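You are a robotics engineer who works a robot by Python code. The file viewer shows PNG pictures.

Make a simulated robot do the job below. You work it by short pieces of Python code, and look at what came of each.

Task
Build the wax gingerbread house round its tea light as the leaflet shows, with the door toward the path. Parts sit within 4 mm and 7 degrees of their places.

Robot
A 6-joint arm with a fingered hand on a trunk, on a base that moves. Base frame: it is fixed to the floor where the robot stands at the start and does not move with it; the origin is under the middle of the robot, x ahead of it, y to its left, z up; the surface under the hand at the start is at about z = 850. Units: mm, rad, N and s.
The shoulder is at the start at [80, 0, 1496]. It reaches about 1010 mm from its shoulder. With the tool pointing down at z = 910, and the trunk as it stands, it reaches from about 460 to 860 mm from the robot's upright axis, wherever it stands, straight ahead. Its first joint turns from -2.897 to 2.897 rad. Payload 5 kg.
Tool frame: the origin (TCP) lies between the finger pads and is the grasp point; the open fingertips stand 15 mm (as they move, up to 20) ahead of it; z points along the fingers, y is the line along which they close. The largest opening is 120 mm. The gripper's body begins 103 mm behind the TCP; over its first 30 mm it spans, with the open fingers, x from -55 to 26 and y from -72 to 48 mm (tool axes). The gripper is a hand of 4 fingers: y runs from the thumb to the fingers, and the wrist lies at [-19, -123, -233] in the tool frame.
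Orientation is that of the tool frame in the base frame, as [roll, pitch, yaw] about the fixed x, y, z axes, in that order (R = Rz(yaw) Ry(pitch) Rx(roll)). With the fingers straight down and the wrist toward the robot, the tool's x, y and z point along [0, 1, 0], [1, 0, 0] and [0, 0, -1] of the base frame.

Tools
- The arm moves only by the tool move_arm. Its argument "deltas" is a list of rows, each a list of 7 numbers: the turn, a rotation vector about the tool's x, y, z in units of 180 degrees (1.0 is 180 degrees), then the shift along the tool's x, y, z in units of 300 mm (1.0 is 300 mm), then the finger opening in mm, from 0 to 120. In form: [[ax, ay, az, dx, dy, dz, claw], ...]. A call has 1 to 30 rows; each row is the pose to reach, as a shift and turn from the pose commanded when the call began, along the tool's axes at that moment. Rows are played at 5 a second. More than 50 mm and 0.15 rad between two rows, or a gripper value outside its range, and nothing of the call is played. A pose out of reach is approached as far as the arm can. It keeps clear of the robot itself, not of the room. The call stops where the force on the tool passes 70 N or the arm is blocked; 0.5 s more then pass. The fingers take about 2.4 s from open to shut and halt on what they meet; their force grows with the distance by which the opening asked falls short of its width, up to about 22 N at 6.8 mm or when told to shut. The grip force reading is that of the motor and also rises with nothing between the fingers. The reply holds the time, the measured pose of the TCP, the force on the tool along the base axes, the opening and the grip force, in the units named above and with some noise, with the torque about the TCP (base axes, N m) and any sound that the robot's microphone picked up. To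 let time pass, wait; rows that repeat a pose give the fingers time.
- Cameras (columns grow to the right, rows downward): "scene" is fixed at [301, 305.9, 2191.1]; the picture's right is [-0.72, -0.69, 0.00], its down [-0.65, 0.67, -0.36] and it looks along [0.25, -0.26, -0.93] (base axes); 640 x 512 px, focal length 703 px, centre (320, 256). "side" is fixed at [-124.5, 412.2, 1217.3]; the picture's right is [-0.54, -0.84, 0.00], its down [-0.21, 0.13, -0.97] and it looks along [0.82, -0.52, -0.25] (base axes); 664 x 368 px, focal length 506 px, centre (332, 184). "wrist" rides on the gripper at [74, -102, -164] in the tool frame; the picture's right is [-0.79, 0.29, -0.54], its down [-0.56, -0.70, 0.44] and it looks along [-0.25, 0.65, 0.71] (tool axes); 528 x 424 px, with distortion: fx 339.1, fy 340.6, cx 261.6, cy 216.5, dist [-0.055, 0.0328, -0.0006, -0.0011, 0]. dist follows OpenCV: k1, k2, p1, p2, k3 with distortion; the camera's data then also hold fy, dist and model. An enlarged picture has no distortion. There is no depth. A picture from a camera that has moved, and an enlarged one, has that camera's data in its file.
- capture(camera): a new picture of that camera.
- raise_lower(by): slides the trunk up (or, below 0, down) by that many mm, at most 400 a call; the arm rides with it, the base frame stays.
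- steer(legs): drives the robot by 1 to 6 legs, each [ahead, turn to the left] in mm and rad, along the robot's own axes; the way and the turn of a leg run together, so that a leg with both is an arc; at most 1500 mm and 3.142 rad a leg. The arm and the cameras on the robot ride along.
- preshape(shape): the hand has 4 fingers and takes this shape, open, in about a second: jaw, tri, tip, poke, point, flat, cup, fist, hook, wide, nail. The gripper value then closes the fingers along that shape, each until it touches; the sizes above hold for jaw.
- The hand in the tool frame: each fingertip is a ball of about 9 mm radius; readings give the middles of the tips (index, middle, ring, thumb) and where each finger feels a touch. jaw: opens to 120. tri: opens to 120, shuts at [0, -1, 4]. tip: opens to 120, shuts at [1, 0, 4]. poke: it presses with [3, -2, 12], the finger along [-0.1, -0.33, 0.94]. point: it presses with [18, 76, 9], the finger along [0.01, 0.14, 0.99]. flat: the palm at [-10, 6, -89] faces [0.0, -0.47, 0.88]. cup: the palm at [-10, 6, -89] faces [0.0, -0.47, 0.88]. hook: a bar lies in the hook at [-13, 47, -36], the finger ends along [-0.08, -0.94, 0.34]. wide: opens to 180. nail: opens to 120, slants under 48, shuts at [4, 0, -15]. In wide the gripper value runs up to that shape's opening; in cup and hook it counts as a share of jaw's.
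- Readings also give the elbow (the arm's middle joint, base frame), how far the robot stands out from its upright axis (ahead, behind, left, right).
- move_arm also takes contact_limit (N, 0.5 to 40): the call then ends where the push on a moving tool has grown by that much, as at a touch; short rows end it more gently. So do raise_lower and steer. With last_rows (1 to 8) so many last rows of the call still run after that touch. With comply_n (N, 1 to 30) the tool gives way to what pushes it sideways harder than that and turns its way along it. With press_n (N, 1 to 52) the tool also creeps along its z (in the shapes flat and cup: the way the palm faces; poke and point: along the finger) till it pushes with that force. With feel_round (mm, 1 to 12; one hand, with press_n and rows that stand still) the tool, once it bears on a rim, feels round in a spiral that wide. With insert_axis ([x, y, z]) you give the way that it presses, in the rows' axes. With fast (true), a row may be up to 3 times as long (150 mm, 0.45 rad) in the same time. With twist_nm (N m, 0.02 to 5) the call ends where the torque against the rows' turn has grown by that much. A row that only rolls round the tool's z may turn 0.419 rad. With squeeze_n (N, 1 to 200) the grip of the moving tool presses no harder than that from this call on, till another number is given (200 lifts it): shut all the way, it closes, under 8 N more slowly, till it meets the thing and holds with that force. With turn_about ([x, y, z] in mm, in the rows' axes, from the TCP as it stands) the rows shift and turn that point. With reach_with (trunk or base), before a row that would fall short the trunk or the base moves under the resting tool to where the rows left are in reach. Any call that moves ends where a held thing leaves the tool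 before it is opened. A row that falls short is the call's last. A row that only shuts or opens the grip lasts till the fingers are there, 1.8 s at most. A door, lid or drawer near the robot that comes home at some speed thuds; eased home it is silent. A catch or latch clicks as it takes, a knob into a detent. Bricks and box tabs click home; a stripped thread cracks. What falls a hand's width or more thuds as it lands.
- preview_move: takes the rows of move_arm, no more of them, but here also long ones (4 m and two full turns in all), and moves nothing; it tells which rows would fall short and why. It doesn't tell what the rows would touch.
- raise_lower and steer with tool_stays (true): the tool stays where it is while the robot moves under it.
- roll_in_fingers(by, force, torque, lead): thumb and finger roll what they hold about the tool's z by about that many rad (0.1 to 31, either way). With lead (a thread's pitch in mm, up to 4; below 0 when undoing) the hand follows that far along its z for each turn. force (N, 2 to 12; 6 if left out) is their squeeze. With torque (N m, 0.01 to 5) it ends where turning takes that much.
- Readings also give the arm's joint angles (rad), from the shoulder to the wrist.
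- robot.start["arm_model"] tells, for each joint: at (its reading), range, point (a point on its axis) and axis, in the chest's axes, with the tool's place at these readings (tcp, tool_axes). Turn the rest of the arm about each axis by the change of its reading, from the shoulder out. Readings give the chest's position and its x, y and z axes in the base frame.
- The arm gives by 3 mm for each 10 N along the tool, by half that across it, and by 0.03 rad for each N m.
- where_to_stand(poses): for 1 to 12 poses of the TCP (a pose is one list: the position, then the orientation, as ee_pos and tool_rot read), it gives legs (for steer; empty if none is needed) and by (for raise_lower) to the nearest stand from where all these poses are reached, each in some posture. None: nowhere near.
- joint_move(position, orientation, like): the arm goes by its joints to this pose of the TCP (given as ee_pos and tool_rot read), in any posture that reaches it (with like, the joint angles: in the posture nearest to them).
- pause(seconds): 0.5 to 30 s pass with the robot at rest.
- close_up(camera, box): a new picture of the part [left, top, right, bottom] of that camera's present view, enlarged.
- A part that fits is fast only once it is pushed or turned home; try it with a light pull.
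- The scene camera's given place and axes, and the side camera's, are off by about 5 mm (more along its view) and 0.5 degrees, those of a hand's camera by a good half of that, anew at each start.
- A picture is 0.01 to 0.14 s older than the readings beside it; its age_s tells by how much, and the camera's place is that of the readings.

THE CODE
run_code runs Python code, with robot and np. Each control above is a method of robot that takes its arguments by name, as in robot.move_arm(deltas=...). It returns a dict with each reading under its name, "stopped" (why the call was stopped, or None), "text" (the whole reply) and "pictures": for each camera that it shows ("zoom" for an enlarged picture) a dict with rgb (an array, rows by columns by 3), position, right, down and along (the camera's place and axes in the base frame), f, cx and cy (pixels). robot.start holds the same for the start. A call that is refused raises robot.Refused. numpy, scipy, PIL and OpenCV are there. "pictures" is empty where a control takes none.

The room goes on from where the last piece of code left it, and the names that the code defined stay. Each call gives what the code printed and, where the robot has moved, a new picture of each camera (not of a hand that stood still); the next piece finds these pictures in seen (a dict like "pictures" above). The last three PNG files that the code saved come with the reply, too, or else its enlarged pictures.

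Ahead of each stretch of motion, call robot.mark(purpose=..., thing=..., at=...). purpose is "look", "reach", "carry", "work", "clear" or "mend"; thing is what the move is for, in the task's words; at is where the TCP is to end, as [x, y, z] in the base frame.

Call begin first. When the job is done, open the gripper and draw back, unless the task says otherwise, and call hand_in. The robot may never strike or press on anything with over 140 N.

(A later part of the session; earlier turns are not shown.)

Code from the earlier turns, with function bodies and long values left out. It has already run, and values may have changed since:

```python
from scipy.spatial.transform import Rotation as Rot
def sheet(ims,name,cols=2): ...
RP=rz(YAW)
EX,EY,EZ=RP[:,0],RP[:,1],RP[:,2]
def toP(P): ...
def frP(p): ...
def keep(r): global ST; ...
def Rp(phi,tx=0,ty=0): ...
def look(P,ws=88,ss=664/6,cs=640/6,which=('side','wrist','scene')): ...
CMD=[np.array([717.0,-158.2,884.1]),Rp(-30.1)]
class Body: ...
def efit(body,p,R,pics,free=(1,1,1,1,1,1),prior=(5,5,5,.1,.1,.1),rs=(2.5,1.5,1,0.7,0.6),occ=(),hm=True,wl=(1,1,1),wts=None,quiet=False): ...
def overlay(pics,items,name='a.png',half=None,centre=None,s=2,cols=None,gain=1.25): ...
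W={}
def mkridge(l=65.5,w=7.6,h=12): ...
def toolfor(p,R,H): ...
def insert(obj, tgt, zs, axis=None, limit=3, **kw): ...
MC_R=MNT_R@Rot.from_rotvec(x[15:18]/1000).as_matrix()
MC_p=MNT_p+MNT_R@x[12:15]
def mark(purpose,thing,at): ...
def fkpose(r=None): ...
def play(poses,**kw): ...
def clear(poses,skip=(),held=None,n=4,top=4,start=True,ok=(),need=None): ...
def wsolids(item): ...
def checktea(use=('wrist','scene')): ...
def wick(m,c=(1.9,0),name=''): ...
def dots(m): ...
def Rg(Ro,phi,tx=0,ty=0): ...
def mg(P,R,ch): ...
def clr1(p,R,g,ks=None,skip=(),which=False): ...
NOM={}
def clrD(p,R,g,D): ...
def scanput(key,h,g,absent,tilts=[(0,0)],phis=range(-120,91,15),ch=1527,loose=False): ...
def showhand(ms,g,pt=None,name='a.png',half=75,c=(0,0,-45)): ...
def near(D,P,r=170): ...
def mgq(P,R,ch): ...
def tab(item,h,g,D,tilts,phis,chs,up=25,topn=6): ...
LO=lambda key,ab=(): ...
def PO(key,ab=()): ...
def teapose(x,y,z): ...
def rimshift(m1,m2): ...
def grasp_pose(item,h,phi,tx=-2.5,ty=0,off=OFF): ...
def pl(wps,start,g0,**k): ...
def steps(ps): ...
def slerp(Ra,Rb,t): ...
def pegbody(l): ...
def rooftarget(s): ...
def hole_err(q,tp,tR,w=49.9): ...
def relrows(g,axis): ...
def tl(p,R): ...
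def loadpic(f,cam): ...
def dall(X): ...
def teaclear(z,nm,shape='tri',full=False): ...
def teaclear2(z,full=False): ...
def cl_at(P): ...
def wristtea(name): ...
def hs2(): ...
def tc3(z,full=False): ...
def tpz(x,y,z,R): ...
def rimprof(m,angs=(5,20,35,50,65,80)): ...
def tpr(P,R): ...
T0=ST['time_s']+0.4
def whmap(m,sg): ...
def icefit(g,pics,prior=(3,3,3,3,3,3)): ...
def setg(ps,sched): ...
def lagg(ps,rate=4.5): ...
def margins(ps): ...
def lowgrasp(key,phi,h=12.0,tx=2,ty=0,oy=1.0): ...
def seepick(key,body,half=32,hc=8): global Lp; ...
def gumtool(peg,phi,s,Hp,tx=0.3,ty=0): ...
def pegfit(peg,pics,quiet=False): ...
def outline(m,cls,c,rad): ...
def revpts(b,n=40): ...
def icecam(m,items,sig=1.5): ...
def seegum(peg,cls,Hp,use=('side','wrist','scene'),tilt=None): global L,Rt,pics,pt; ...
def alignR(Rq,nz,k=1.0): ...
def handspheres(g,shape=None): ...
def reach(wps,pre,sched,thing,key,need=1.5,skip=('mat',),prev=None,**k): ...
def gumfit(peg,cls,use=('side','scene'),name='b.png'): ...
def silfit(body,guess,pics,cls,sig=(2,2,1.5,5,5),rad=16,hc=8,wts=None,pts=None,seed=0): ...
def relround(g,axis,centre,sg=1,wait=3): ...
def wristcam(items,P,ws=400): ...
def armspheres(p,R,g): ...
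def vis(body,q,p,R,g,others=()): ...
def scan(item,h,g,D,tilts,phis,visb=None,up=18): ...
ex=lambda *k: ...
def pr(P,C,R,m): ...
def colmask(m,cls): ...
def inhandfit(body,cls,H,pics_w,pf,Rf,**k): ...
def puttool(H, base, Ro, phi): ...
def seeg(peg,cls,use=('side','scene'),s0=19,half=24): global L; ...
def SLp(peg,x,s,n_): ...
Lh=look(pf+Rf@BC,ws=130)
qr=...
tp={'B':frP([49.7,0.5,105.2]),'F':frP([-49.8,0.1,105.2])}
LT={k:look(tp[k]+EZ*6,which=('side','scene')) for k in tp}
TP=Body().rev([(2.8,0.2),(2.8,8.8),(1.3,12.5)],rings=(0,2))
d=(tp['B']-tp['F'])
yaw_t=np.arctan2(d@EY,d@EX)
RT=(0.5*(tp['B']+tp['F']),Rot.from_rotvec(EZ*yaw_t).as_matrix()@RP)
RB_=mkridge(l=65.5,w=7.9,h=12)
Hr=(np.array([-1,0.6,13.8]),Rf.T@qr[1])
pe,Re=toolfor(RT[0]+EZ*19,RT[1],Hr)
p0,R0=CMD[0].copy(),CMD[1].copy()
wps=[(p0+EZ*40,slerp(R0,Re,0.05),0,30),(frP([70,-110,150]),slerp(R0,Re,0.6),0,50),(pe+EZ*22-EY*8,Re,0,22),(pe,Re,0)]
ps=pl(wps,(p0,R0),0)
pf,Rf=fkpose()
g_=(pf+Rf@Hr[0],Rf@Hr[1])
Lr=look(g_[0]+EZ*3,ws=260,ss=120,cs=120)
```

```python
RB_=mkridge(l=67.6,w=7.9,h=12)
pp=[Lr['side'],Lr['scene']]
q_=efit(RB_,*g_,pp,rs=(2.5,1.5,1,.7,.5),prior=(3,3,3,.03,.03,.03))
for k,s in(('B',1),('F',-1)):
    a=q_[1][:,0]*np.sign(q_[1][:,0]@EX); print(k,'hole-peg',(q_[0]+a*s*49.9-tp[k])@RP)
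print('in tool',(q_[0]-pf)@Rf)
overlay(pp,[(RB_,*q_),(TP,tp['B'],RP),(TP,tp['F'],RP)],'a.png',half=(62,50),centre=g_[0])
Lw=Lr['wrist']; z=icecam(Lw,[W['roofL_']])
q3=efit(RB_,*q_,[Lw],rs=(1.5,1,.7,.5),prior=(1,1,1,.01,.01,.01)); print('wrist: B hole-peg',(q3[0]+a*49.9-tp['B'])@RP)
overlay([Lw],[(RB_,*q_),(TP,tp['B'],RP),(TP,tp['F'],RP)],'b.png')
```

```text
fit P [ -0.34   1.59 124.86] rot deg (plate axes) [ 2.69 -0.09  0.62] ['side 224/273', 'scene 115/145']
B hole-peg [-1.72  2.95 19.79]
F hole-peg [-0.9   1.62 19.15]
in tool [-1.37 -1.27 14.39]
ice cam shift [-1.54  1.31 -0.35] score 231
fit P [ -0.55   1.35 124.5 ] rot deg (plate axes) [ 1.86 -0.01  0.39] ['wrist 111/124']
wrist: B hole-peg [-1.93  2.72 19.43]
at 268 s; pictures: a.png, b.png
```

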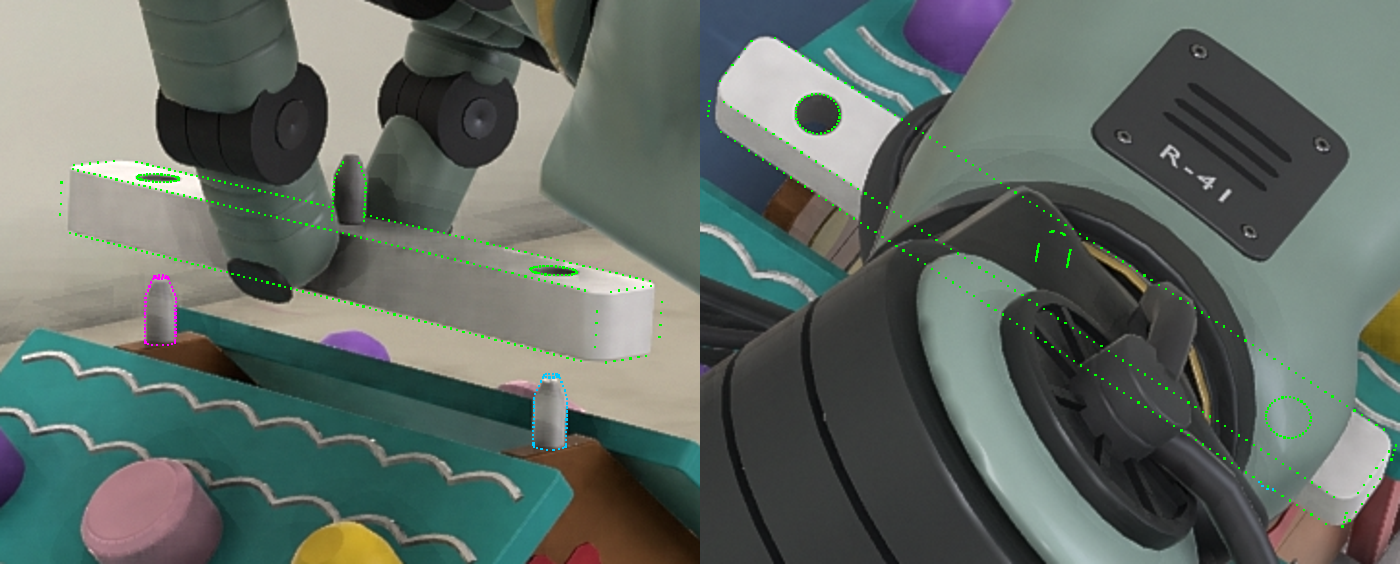

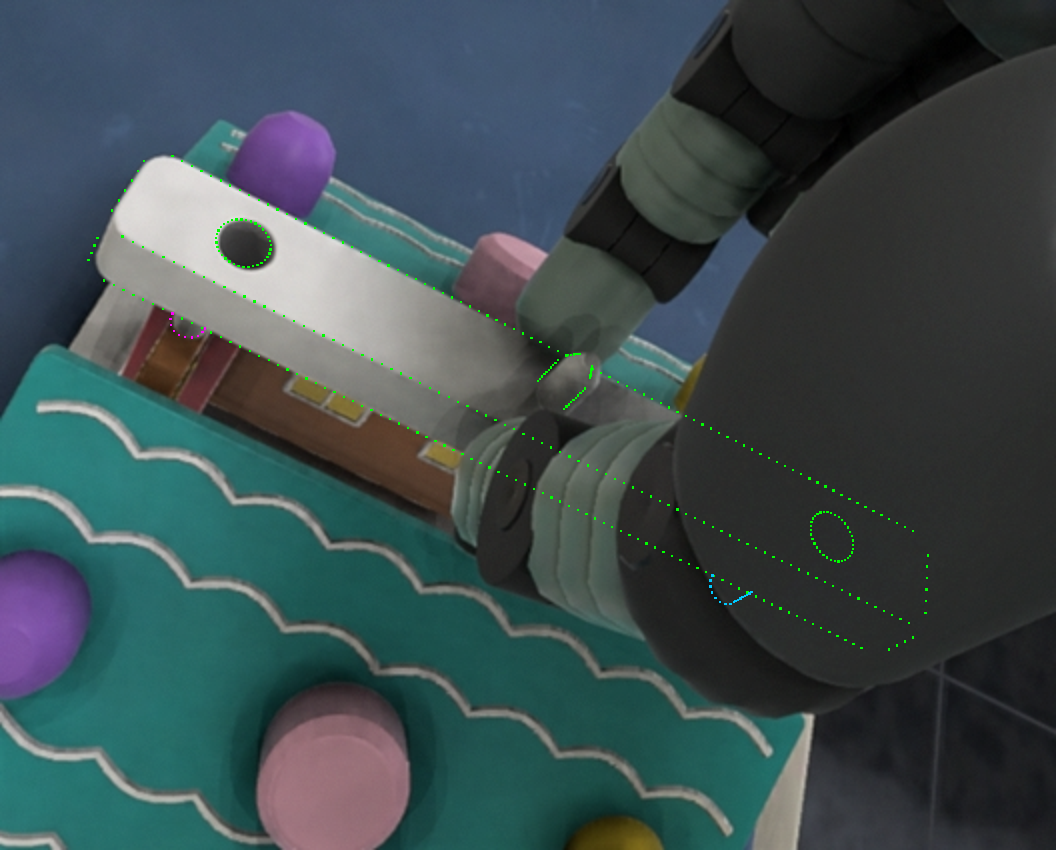

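```python
qr_=(q_[0]+RP@[-0.1,-0.1,-0.1],Rot.from_rotvec(RP@np.radians([2.0,-0.05,0.55])).as_matrix()@RP)
r=insert(qr_,RT,[16.5,13.5,10,6.5,4,2.4],limit=3)
pf,Rf=fkpose(); g_=(RT[0]+EZ*3,RT[1])
Lr=look(g_[0]+EZ*3,ws=260,ss=120,cs=120); Lr['wrist']['C'],Lr['wrist']['R']=pf+Rf@MC_p,Rf@MC_R
pp=[Lr['side'],Lr['scene']]; q_=efit(RB_,*g_,pp,rs=(2.5,1.5,1,.7,.5),prior=(3,3,3,.03,.03,.03),occ=wsolids([W['roofL_']]) if 0 else ())
print('vs seat',(q_[0]-RT[0])@RP)
overlay(pp,[(RB_,*q_),W['roofL_']],'a.png',half=(62,50),centre=g_[0])
```

```text
rows 6 ik [0.0, 0.17, 0.04]
t 269.4 pos [ 590.6 -106.  1009.3] P [ -0.61   0.46 122.54] phi -92.10 zdir [0.149, -0.09, -0.985] F [0.0, 0.1, -0.3] open 13.9 gf 6.7 stopped None
   tips [2.2, 15.7, 5.0]  [0.4, -14.0, 3.5] chest [-0.3, -0.1, 1480.2] ['touch: [[0.5, 10.3, 4.6], -, -, [0.2, -5.9, 3.5]]', "joints allow a turn about the tool's z of: [0.349, -2.793]"]
   err vs cmd [-2.22  1.29  1.35] [-0.03 -7.47 -2.66]
   fk err [-2.15  1.35  1.71] [ 0.15 -6.66 -4.05]
fit P [ -0.26  -0.02 108.1 ] rot deg (plate axes) [0.   0.18 0.13] ['side 186/210', 'scene 126/147']
vs seat [-1.24  0.68  2.71]
at 269 s; pictures: scene, wrist, side, a.png
```

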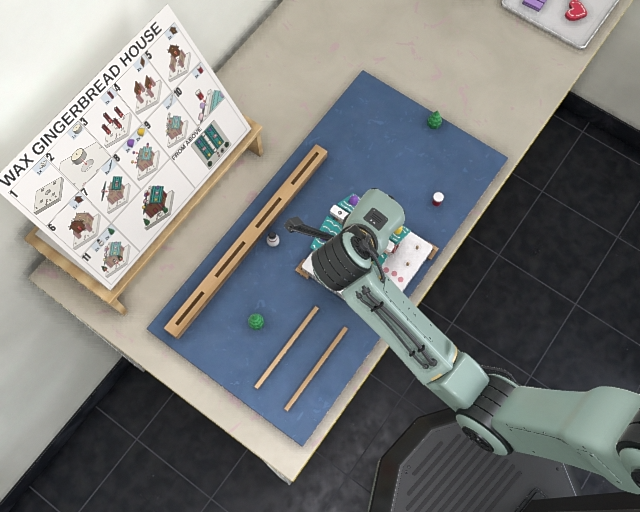

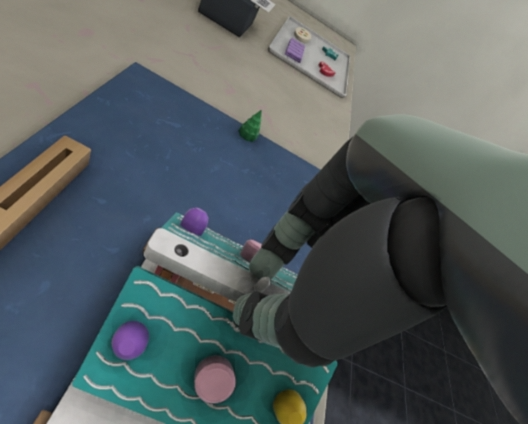

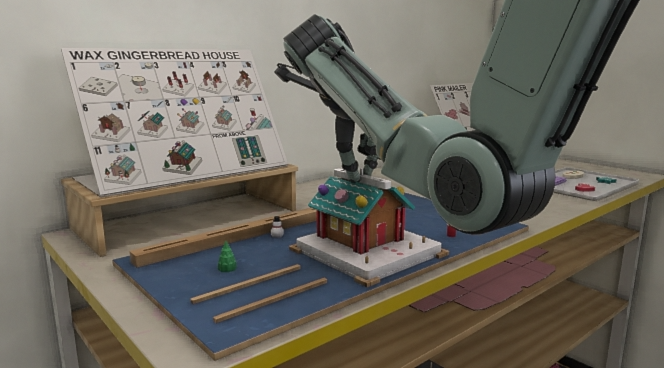

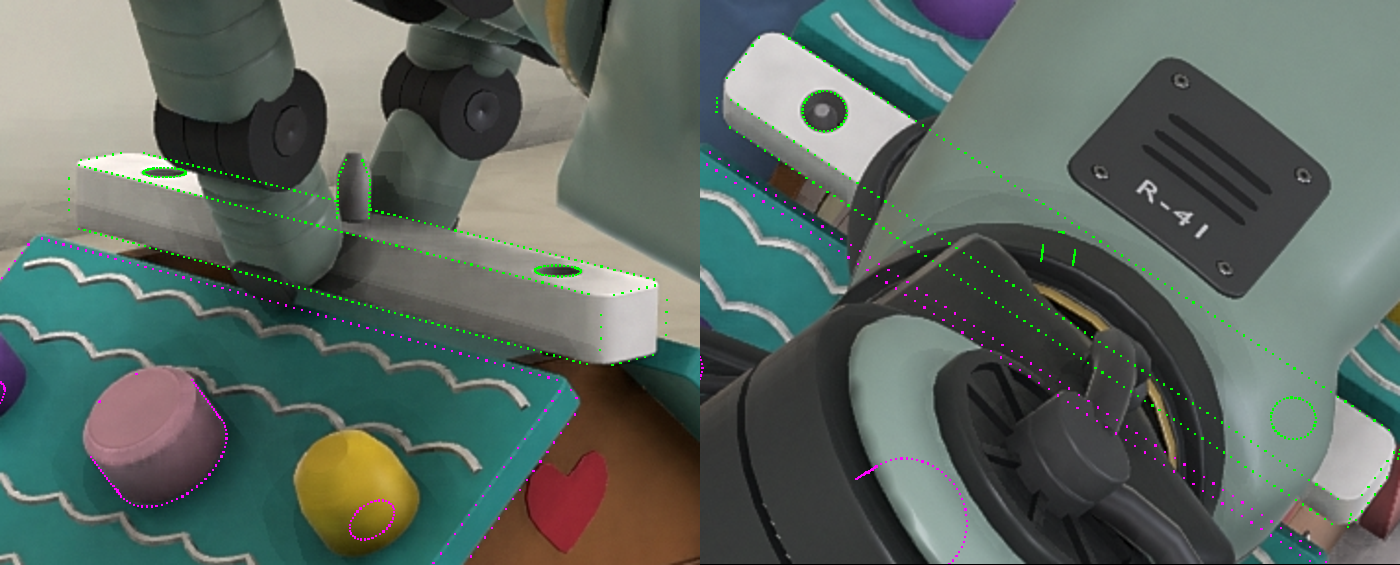

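```python
W['ridge_']=[RB_,RT[0],RT[1]]
CH=W['chim'][0]
Lc=look(W['chim'][1]+EZ*14,which=('side','scene')); qc=efit(CH,*W['chim'][1:],[Lc['scene']],free=(1,1,0,0,0,0),rs=(1.5,1,.7,.5),hm=False); print('chim shift',(qc[0]-W['chim'][1])@RP)
overlay([Lc['side'],Lc['scene']],[(CH,*qc)],'b.png',half=22,centre=qc[0]+EZ*14)
p0,R0=CMD[0].copy(),CMD[1].copy(); p1=p0+RP@[1.1,-0.6,-1.2]
pre=[(p1,R0,28)]*3+[(p1+EZ*1.0,R0,28)]
Rc=Rp(-45,-2.5,10); pgc=qc[0]+EZ*16-Rc@[1,0.3,4.0]
wps=[(p1+EZ*34,R0,28,16),(frP([-25,-70,150]),slerp(R0,Rc,0.4),28,40),(frP([-62,-175,85]),slerp(R0,Rc,0.92),28,45),(pgc+EZ*30,Rc,28,20),(pgc,Rc,28)]
ps=reach(wps,pre,{0:29},'chimney','chim',need=2,acc=20); steps(ps)
```

```text
fit P [ -65.62 -190.22  -22.01] rot deg (plate axes) [0. 0. 0.] ['scene 183/190']
chim shift [-0.02 -0.05  0.  ]
clear [('chim', 3.5), ('ridge_', 4.8), ('roofL_', 11.8), ('roofR_', 18.3), ('gumRF', 23.7)]
15 rows, margins 0.17
   [  2.5  -1.7 120. ] d 2 r 0.000 g 29
   [  2.5  -1.7 120. ] d 0 r 0.000 g 29
   [  2.5  -1.7 120. ] d 0 r 0.000 g 29
   [  2.5  -1.7 121. ] d 1 r 0.000 g 29
   [  2.5  -1.7 130.3] d 9 r 0.000 g 29
   [ -0.5  -9.2 152.2] d 23 r 0.036 g 29
   [-11.3 -36.  152. ] d 29 r 0.128 g 29
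   [-22.8 -65.4 146.8] d 32 r 0.136 g 29
   [-34.5 -97.1 133.1] d 37 r 0.136 g 29
   [ -46.4 -130.7  112.4] d 41 r 0.136 g 29
   [ -58.  -163.8   87.8] d 43 r 0.134 g 29
   [ -64.9 -184.1   52.6] d 41 r 0.082 g 29
   [ -66.9 -190.3   22.9] d 30 r 0.025 g 29
   [ -67.1 -191.1    4.4] d 19 r 0.003 g 29
   [ -67.1 -191.1   -2.3] d 7 r 0.000 g 29
at 269 s; pictures: b.png
```

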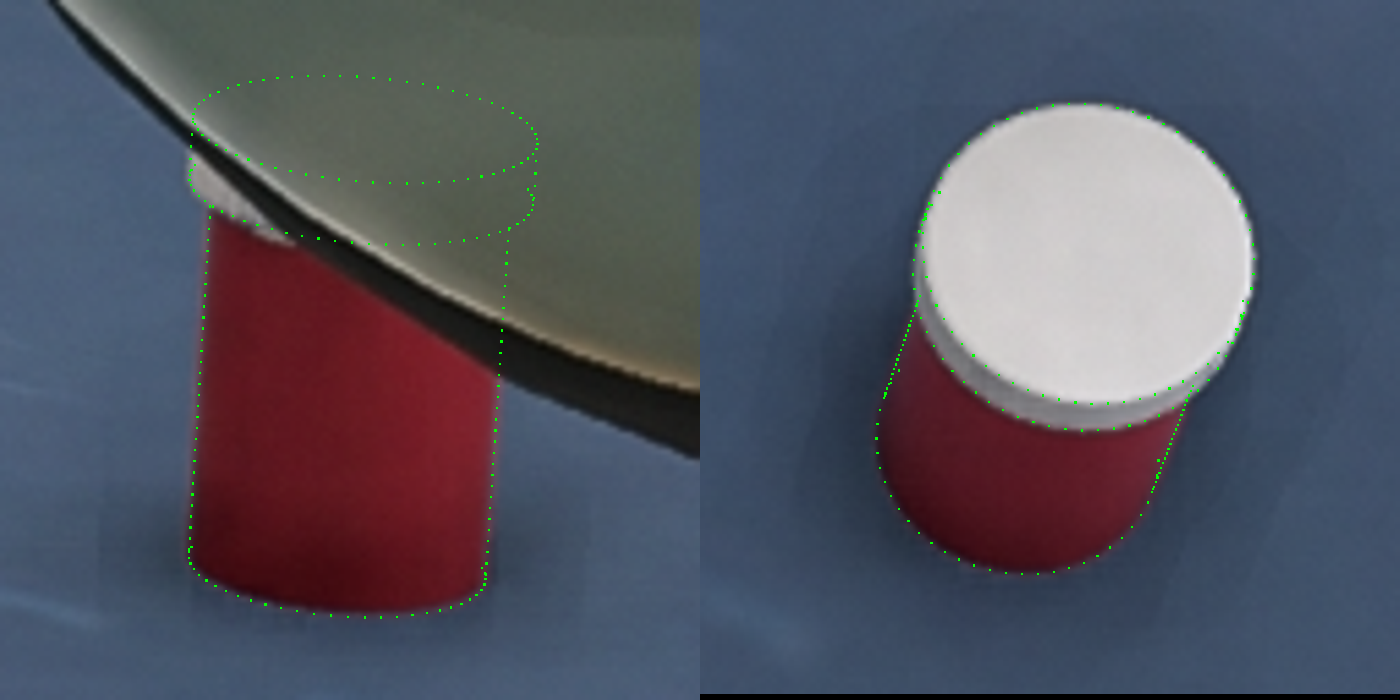

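```python
wps=[(p1+EZ*42,R0,33,16),(frP([-25,-70,155]),slerp(R0,Rc,0.4),33,40),(frP([-62,-178,85]),slerp(R0,Rc,0.92),33,45),(pgc+EZ*34,Rc,33,20),(pgc,Rc,33)]
ps=reach(wps,pre,{0:33},'chimney','chim',need=3,acc=22)
mark('reach','chimney',pgc)
r=play(ps,squeeze_n=200)
seepick('chim',CH,half=34,hc=16)
Lr=look(RT[0]+EZ*6,ss=120,cs=120,which=('side','scene')); pp=[Lr['side'],Lr['scene']]
qrd=efit(RB_,RT[0],RT[1],pp,rs=(2,1.5,1,.7,.5),prior=(3,3,3,.03,.03,.03)); print('vs seat',(qrd[0]-RT[0])@RP)
overlay(pp,[(RB_,*qrd)],'b.png',half=(62,50),centre=RT[0])
```

```text
clear [('chim', 5.6), ('ridge_', 7.6), ('roofL_', 15.1), ('roofR_', 20.7), ('gumRF', 27.2)]
15 rows, margins 0.14
rows 15 ik [0.0, 0.14, 0.23]
t 272.9 pos [ 547.4 -303.3  884.9] P [ -70.26 -189.12   -1.86] phi -45.42 zdir [0.158, 0.091, -0.983] F [0.4, -0.5, 0.3] open 32.4 gf 0.1 stopped None
   tips [0.2, 26.2, 5.4]  [0.2, -25.6, 2.5] chest [-0.3, -0.2, 1480.2] ["joints allow a turn about the tool's z of: [2.967, -2.269]"]
   err vs cmd [-3.35  1.51  0.4 ] [-0.39 -4.6   0.38]
   fk err [-3.21  1.64  2.25] [-1.94 -5.64 -1.13]
elapsed 69.7 TCP over mat fk 21.9 read 20.1 part in tool by fk [ 0.59  3.26 12.97] touch []
fit P [  1.47  -0.74 105.26] rot deg (plate axes) [-0.86  0.01  0.54] ['side 320/380', 'scene 354/378']
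vs seat [ 0.49 -0.04 -0.12]
at 273 s; pictures: scene, wrist, side, a.png, b.png
```

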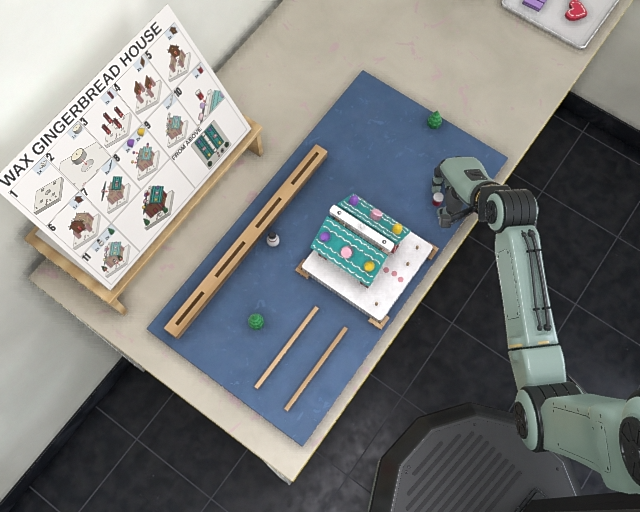

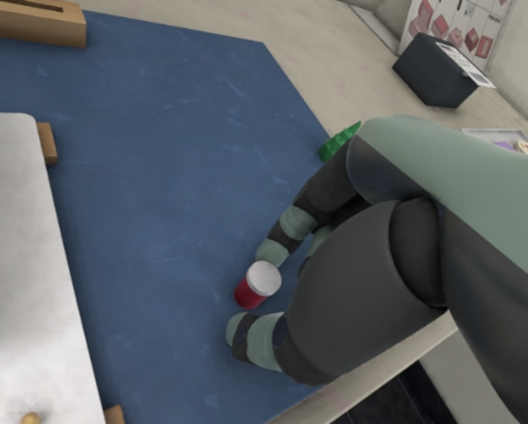

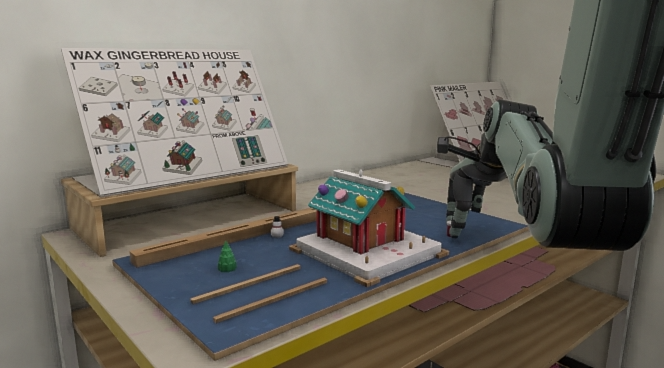

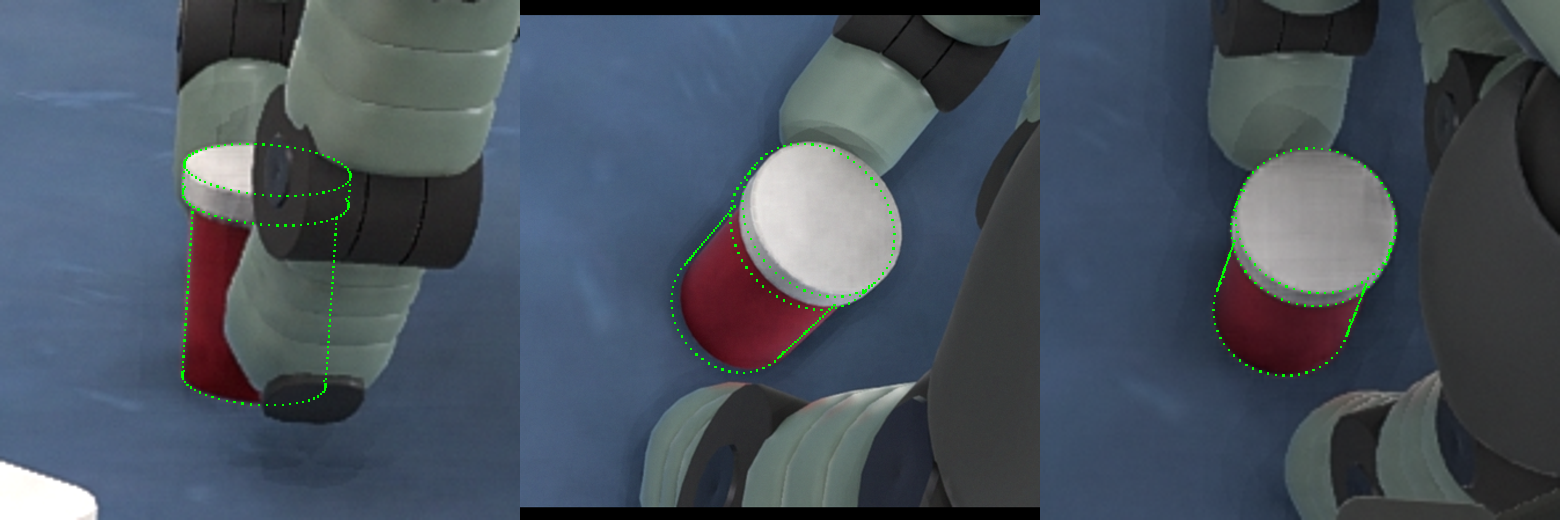

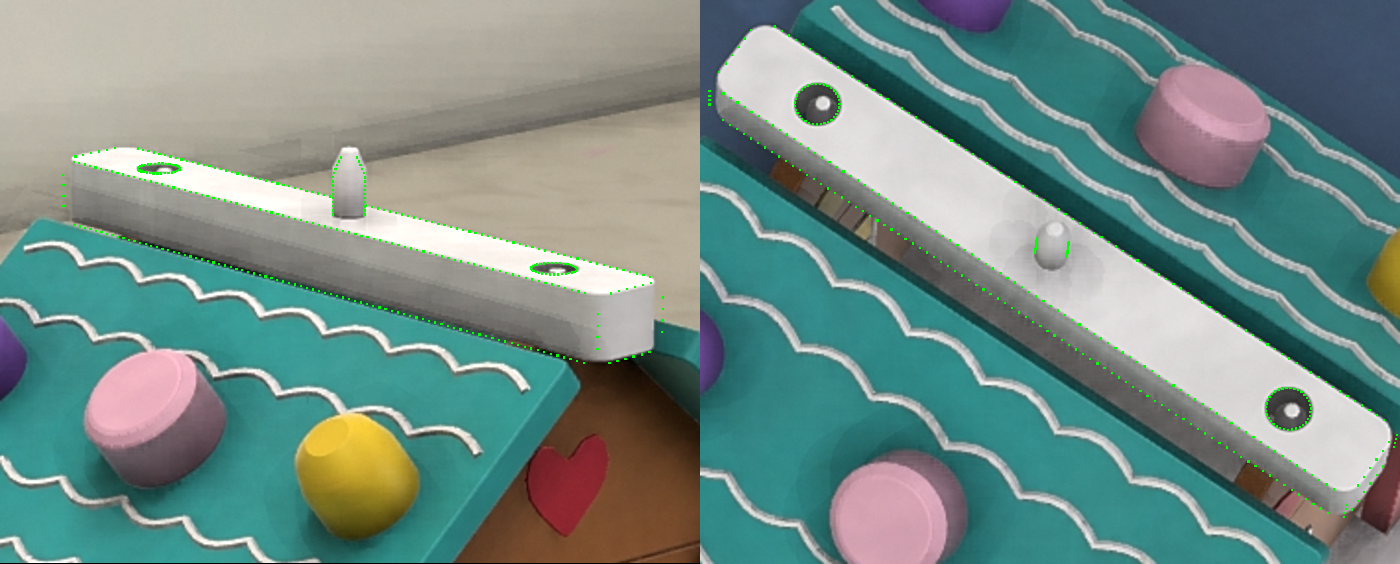

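```python
W['ridge_']=[RB_,*qrd]
CP=Body().rev([(2.8,0.2),(2.8,7.8),(1.3,11.3)],rings=(0,2))
cpeg=efit(CP,qrd[0]+EZ*12,RP,pp,free=(1,1,1,0,0,0),rs=(1.5,1,.7,.5),hm=False)[0]
FPG=Body().rev([(2.8,0.2),(2.8,8.5),(1.3,12.0)],rings=(0,2)); fp={}; ims=[]
LF_={}
for k in('treeL','snow','treeR'):
    g0=NOM[k+'_'][1]; Lk=look(g0+EZ*6,which=('side','scene')); LF_[k]=Lk; p2=[Lk['side'],Lk['scene']]
    fp[k]=efit(FPG,g0,RP,p2,free=(1,1,1,0,0,0),rs=(2.5,1.5,1,.7,.5),hm=False,prior=(2,2,.5,.1,.1,.1))[0]
    overlay(p2,[(FPG,fp[k],RP)],'t_%s.png'%k,half=13,centre=fp[k]+EZ*6)
from PIL import Image
sheet([Image.open('t_%s.png'%k).resize((800,400)) for k in fp],'a.png',2)
ims=[]
for k in('treeL','snow','treeR'):
    Lk=look(W[k][1]+EZ*22,which=('side','scene')); overlay([Lk['side'],Lk['scene']],[tuple(W[k])],'t_%s.png'%k,half=32,centre=W[k][1]+EZ*22)
sheet([Image.open('t_%s.png'%k).resize((900,450)) for k in fp],'b.png',2)
Image.open('a.png').save('a.png'); Image.open('b.png').save('b.png'); Image.new('RGB',(8,8)).save('c.png')
```

```text
fit P [  1.21  -0.15 118.33] rot deg (plate axes) [0. 0. 0.] ['side 44/52', 'scene 44/52']
fit P [-91.57  71.62   0.14] rot deg (plate axes) [0. 0. 0.] ['side 51/55', 'scene 39/45']
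fit P [-95.23 -32.35   0.06] rot deg (plate axes) [0. 0. 0.] ['side 54/55', 'scene 41/45']
fit P [-91.18 -72.22   0.16] rot deg (plate axes) [0. 0. 0.] ['side 50/55', 'scene 43/45']
at 273 s; pictures: a.png, b.png, c.png
```

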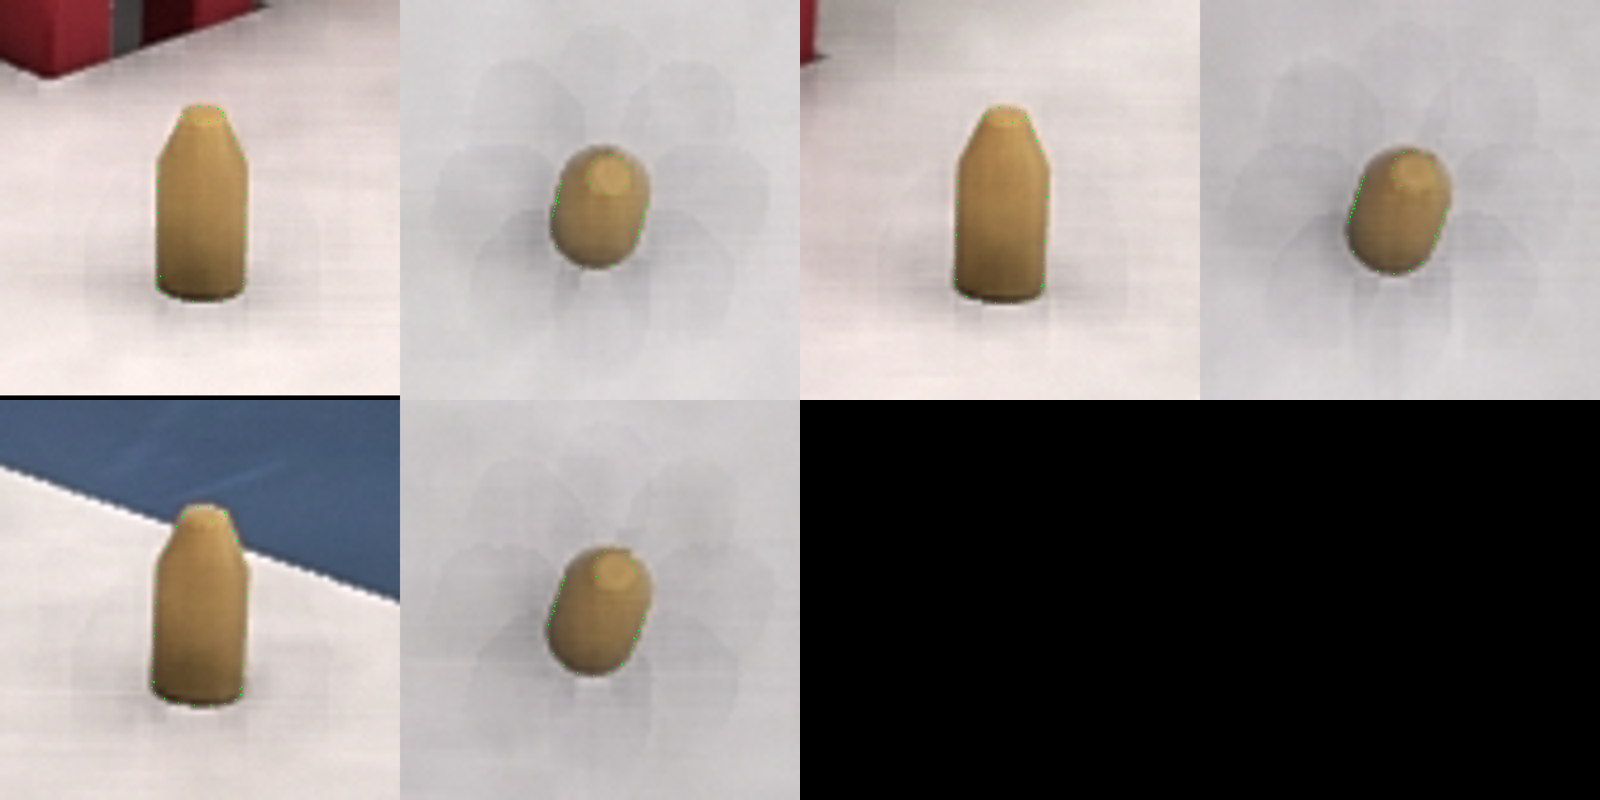

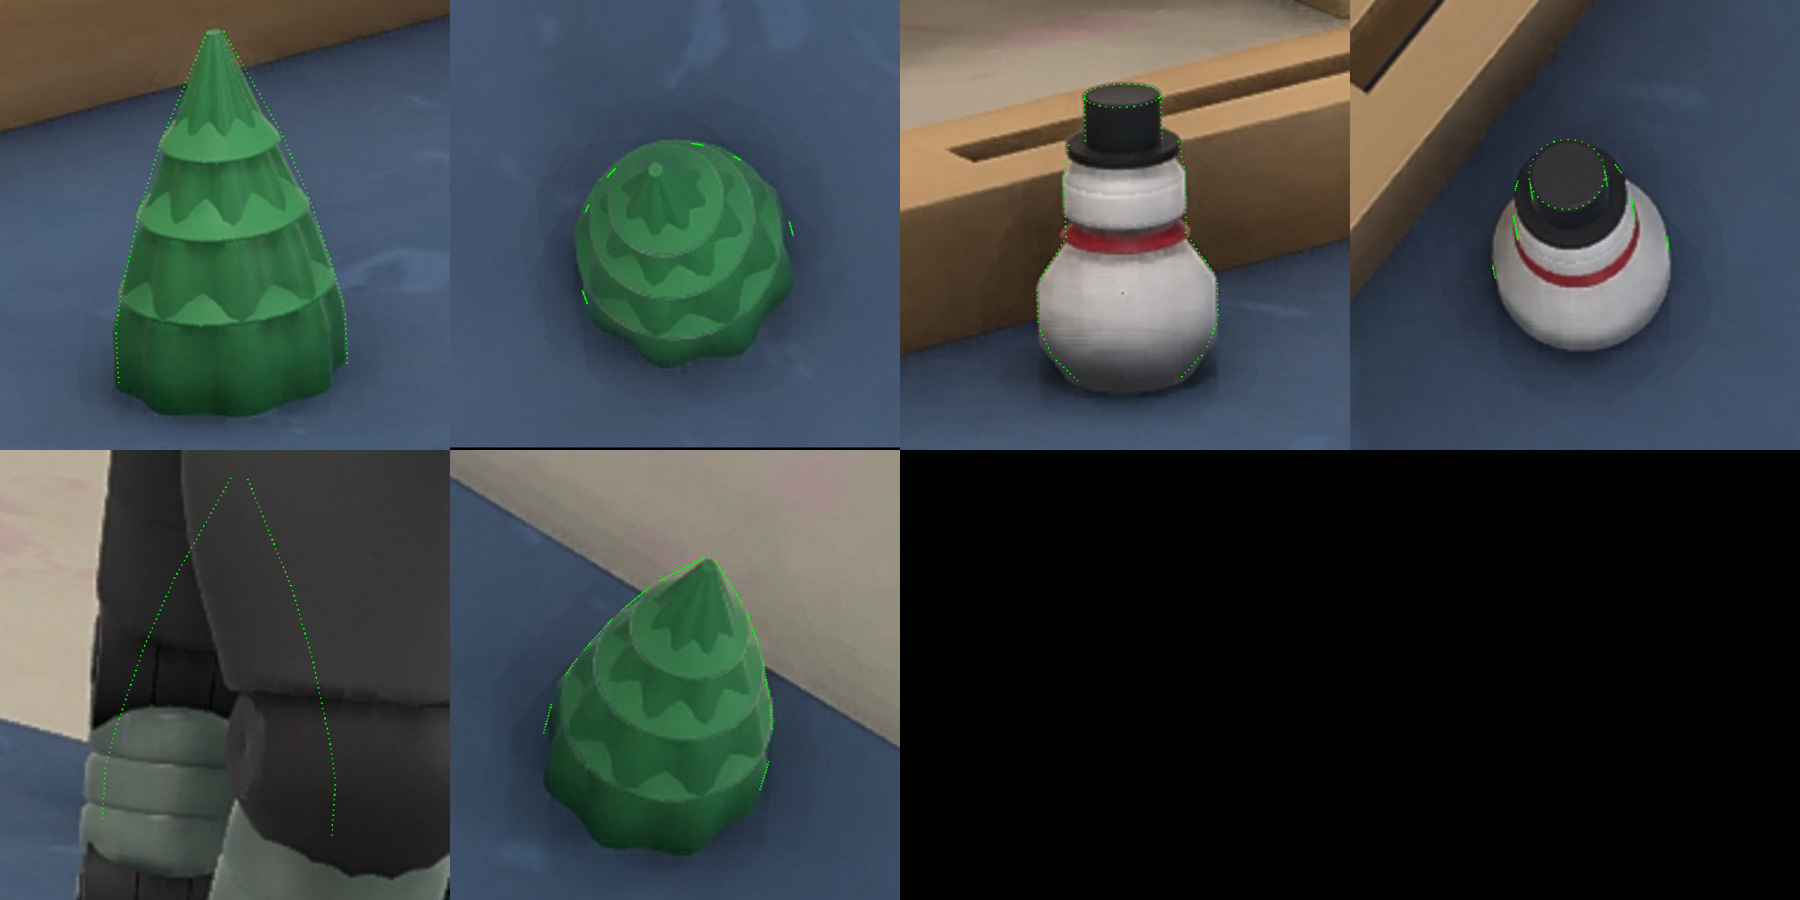

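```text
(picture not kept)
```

```python
cpeg=efit(FPG,qrd[0]+EZ*12,RP,pp,free=(1,1,1,0,0,0),rs=(1.5,1,.7,.5),hm=False,prior=(2,2,.3,.1,.1,.1))[0]; cpeg[2]=qrd[0][2]+12
pf,Rf=fkpose(); R1=CMD[1].copy(); sh=(R1[:,1]*2.8+R1[:,0]*0.3)*[1,1,0]; p1=CMD[0]+sh-EZ*1.0
Hc=((qc[0]-(pf+sh-EZ))@Rf,Rf.T@RP); print(Hc[0])
Wc=W.pop('chim')
pe,Re=puttool(Hc,cpeg+EZ*19,RP,-15)
wps=[(p1+EZ*45,slerp(R1,Re,0.08),0,30),(frP([-30,-100,172]),slerp(R1,Re,0.65),0,50),(pe+EZ*20-EY*6,Re,0,20),(pe,Re,0)]
ps=pl(wps,(p1,R1),0,acc=20); steps(ps); print(margins(ps)); clear(ps[1:],skip=('mat',),held=(CH,*Hc,18),start=False,top=5,need=4)
r=play([(p1,R1,0)]*4,squeeze_n=7)
t=r.get('touch') or [None]*4
assert t[0] and t[3] and 10<r['opening']<21
mark('carry','chimney',pe-EZ*19)
r=play(ps)
def seeob(body,H,peg,pb=FPG,half=30,use=('side','scene'),prior=(3,3,3,.05,.05,.001),hc=10,g=None,**k):
    global Lr
    pf,Rf=fkpose(); g_=g or (pf+Rf@H[0],Rf@H[1])
    Lr=look(g_[0]+EZ*hc,ws=140); Lr['wrist']['C'],Lr['wrist']['R']=pf+Rf@MC_p,Rf@MC_R
    q=efit(body,*g_,[Lr[c] for c in use],rs=(3,2,1.3,.8,.5),prior=prior,**k)
    print('base vs peg',(q[0]-peg)@RP,'axis deg',np.degrees(q[1][:,2]@RP)[:2],'in tool',(q[0]-pf)@Rf,'elapsed %.1f'%(ST['time_s']-T0))
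    overlay([Lr[c] for c in('side','wrist','scene')],[(body,*q),(pb,peg,RP)],half=half,centre=g_[0]+EZ*hc,gain=1.4); return q
qch=seeob(CH,Hc,cpeg,hc=6)
```

```text
fit P [  1.32  -0.28 117.46] rot deg (plate axes) [0. 0. 0.] ['side 49/54', 'scene 47/54']
[-1.23  0.08 21.14]
   [ -65.  -192.9    6.2] d 9 r 0.009 g 0
   [ -64.1 -190.6   32.9] d 27 r 0.030 g 0
   [ -57.3 -172.6   70.2] d 42 r 0.070 g 0
   [ -47.8 -147.1  105.9] d 45 r 0.083 g 0
   [ -38.1 -121.3  141.2] d 45 r 0.083 g 0
   [-26.1 -87.1 166.9] d 44 r 0.091 g 0
   [-13.1 -47.7 175. ] d 42 r 0.085 g 0
   [ -3.7 -18.2 175.4] d 31 r 0.059 g 0
   [ -0.5  -4.7 163.6] d 18 r 0.020 g 0
   [ -0.4  -2.4 157.3] d 7 r 0.001 g 0
[0.91, 0.83, 0.72, 0.61, 0.5, 0.41, 0.38, 0.38, 0.41, 0.43]
clear [('held-ridge_', 9.8), ('ridge_', 16.9), ('held-roofR_', 24.0), ('held-roofL_', 24.2), ('roofR_', 28.9)]
rows 4 ik [0.0, 0.94, 0.03]
t 274.2 pos [ 551.  -305.   884.7] P [ -66.93 -191.29   -2.06] phi -45.43 zdir [0.16, 0.092, -0.983] F [-0.3, 0.5, -1.0] open 15.3 gf 6.7 stopped None
   tips [2.1, 12.8, 4.4]  [-0.5, -18.9, 3.2] chest [-0.3, -0.2, 1480.2] ['mean force: [0.59, -0.33, 0.05]', 'touch: [[1.1, 6.8, 5.3], -, -, [0.6, -11.3, 2.8]]', "joints allow a turn about the tool's z of: [2.793, -2.269]"]
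   err vs cmd [-2.15  1.28  1.2 ] [ 0.61 -6.59  0.2 ]
   fk err [-1.77  2.08  1.93] [-2.11 -6.04 -1.04]
rows 10 ik [0.0, 0.38, 0.12]
t 276.7 pos [ 588.3 -108.7 1044.7] P [ -3.25  -1.9  157.94] phi -15.02 zdir [0.097, 0.155, -0.983] F [-0.1, 0.5, -1.0] open 12.9 gf 6.9 stopped None
   tips [2.1, 12.8, 4.4]  [0.8, -18.0, 2.3] chest [-0.3, -0.2, 1480.2] ['touch: [[1.0, 6.8, 5.6], -, -, [1.1, -11.0, 2.9]]', "joints allow a turn about the tool's z of: [1.222, -1.396]"]
   err vs cmd [-2.91  0.14  0.68] [-1.89 -6.24 -0.33]
   fk err [-2.58  0.72  1.77] [-2.07 -7.03 -1.75]
fit P [ -3.06   0.67 139.74] rot deg (plate axes) [-2.95 -5.12 30.38] ['side 64/78', 'scene 90/95']
base vs peg [-4.38  0.95 22.48] axis deg [-5.64  1.48] in tool [-1.15 -1.78 19.32] elapsed 73.5
at 277 s; pictures: scene, wrist, side, a.png
```

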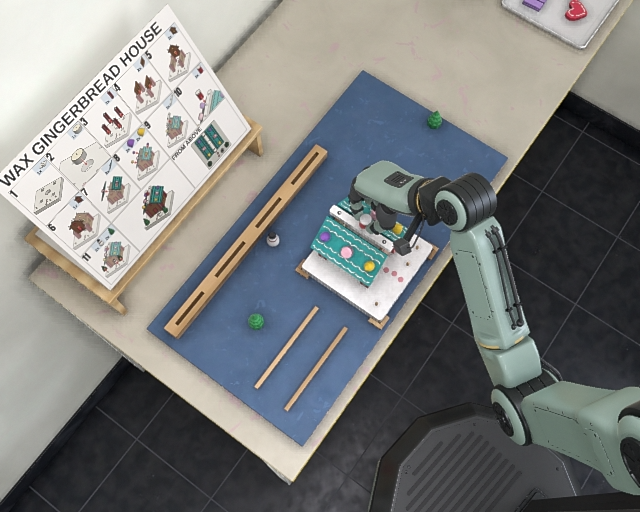

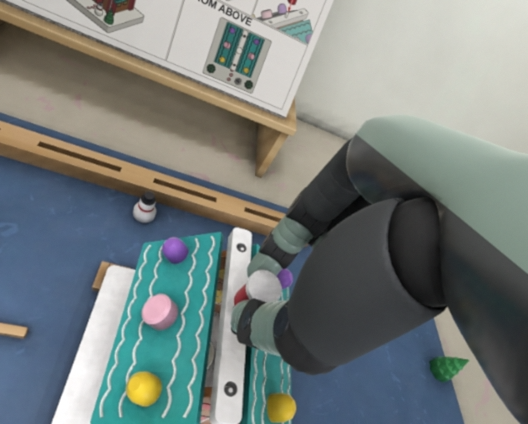

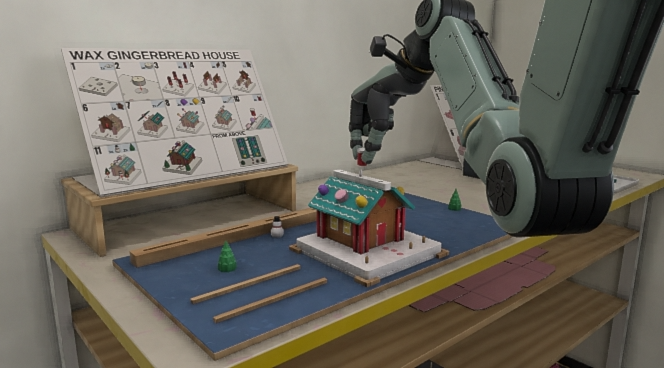

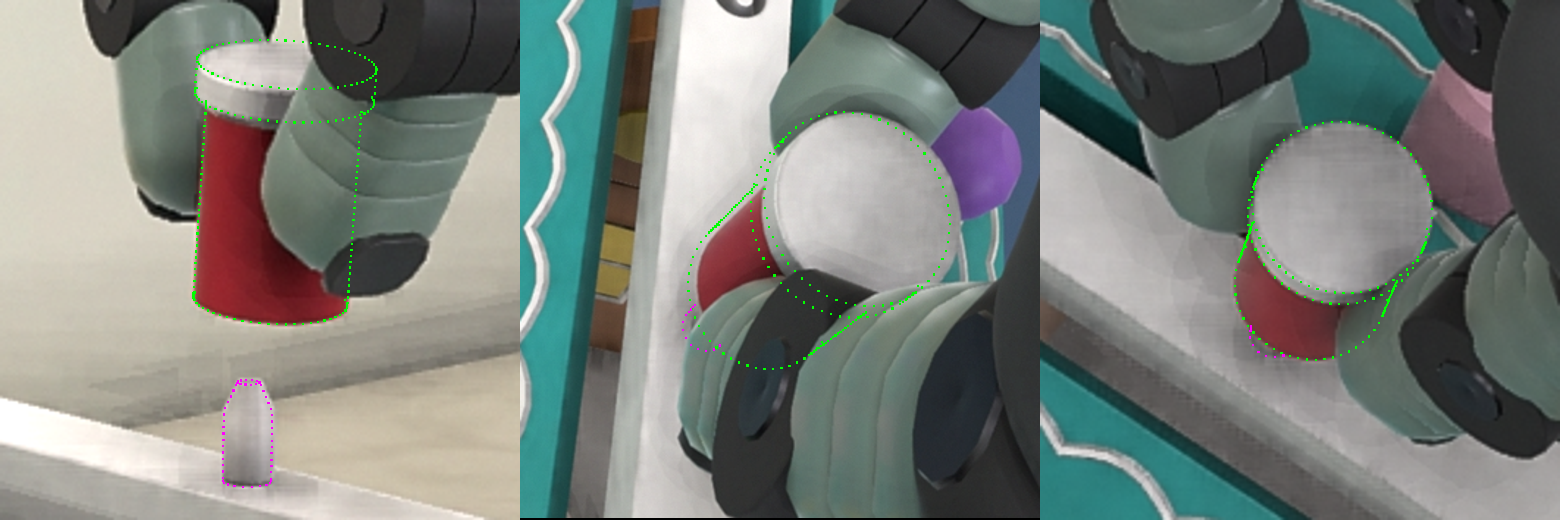

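```python
r=insert(qch,(cpeg,alignR(qch[1],EZ)),[18.5,14,10,5.5,2,0.3,-0.7],limit=2.5)
qch2=seeob(CH,Hc,cpeg,hc=12,g=(cpeg+EZ*0.5,alignR(qch[1],EZ)))
```

```text
rows 7 ik [0.0, 0.34, 0.09]
t 278.5 pos [ 596.  -108.1 1022.4] P [  4.46  -2.35 135.64] phi -15.13 zdir [0.003, 0.184, -0.983] F [-1.4, 0.9, 1.3] open 12.9 gf 7.1 stopped None
   tips [2.1, 12.8, 4.4]  [0.8, -18.0, 2.3] chest [-0.4, -0.1, 1480.2] ['touch: [[0.9, 7.4, 4.6], -, -, [1.1, -10.7, 2.8]]', "joints allow a turn about the tool's z of: [1.222, -1.396]"]
   err vs cmd [-1.43  1.3   1.99] [ 1.31 -7.95 -2.34]
   fk err [-1.95  0.51  1.71] [ 2.84 -6.62 -2.81]
fit P [  2.48  -0.48 117.6 ] rot deg (plate axes) [-0.2   0.02 30.4 ] ['side 69/77', 'scene 108/121']
base vs peg [ 1.17 -0.2   0.34] axis deg [-0.03  0.2 ] in tool [-0.84 -1.11 17.97] elapsed 75.3
at 278 s; pictures: scene, wrist, side, a.png
```

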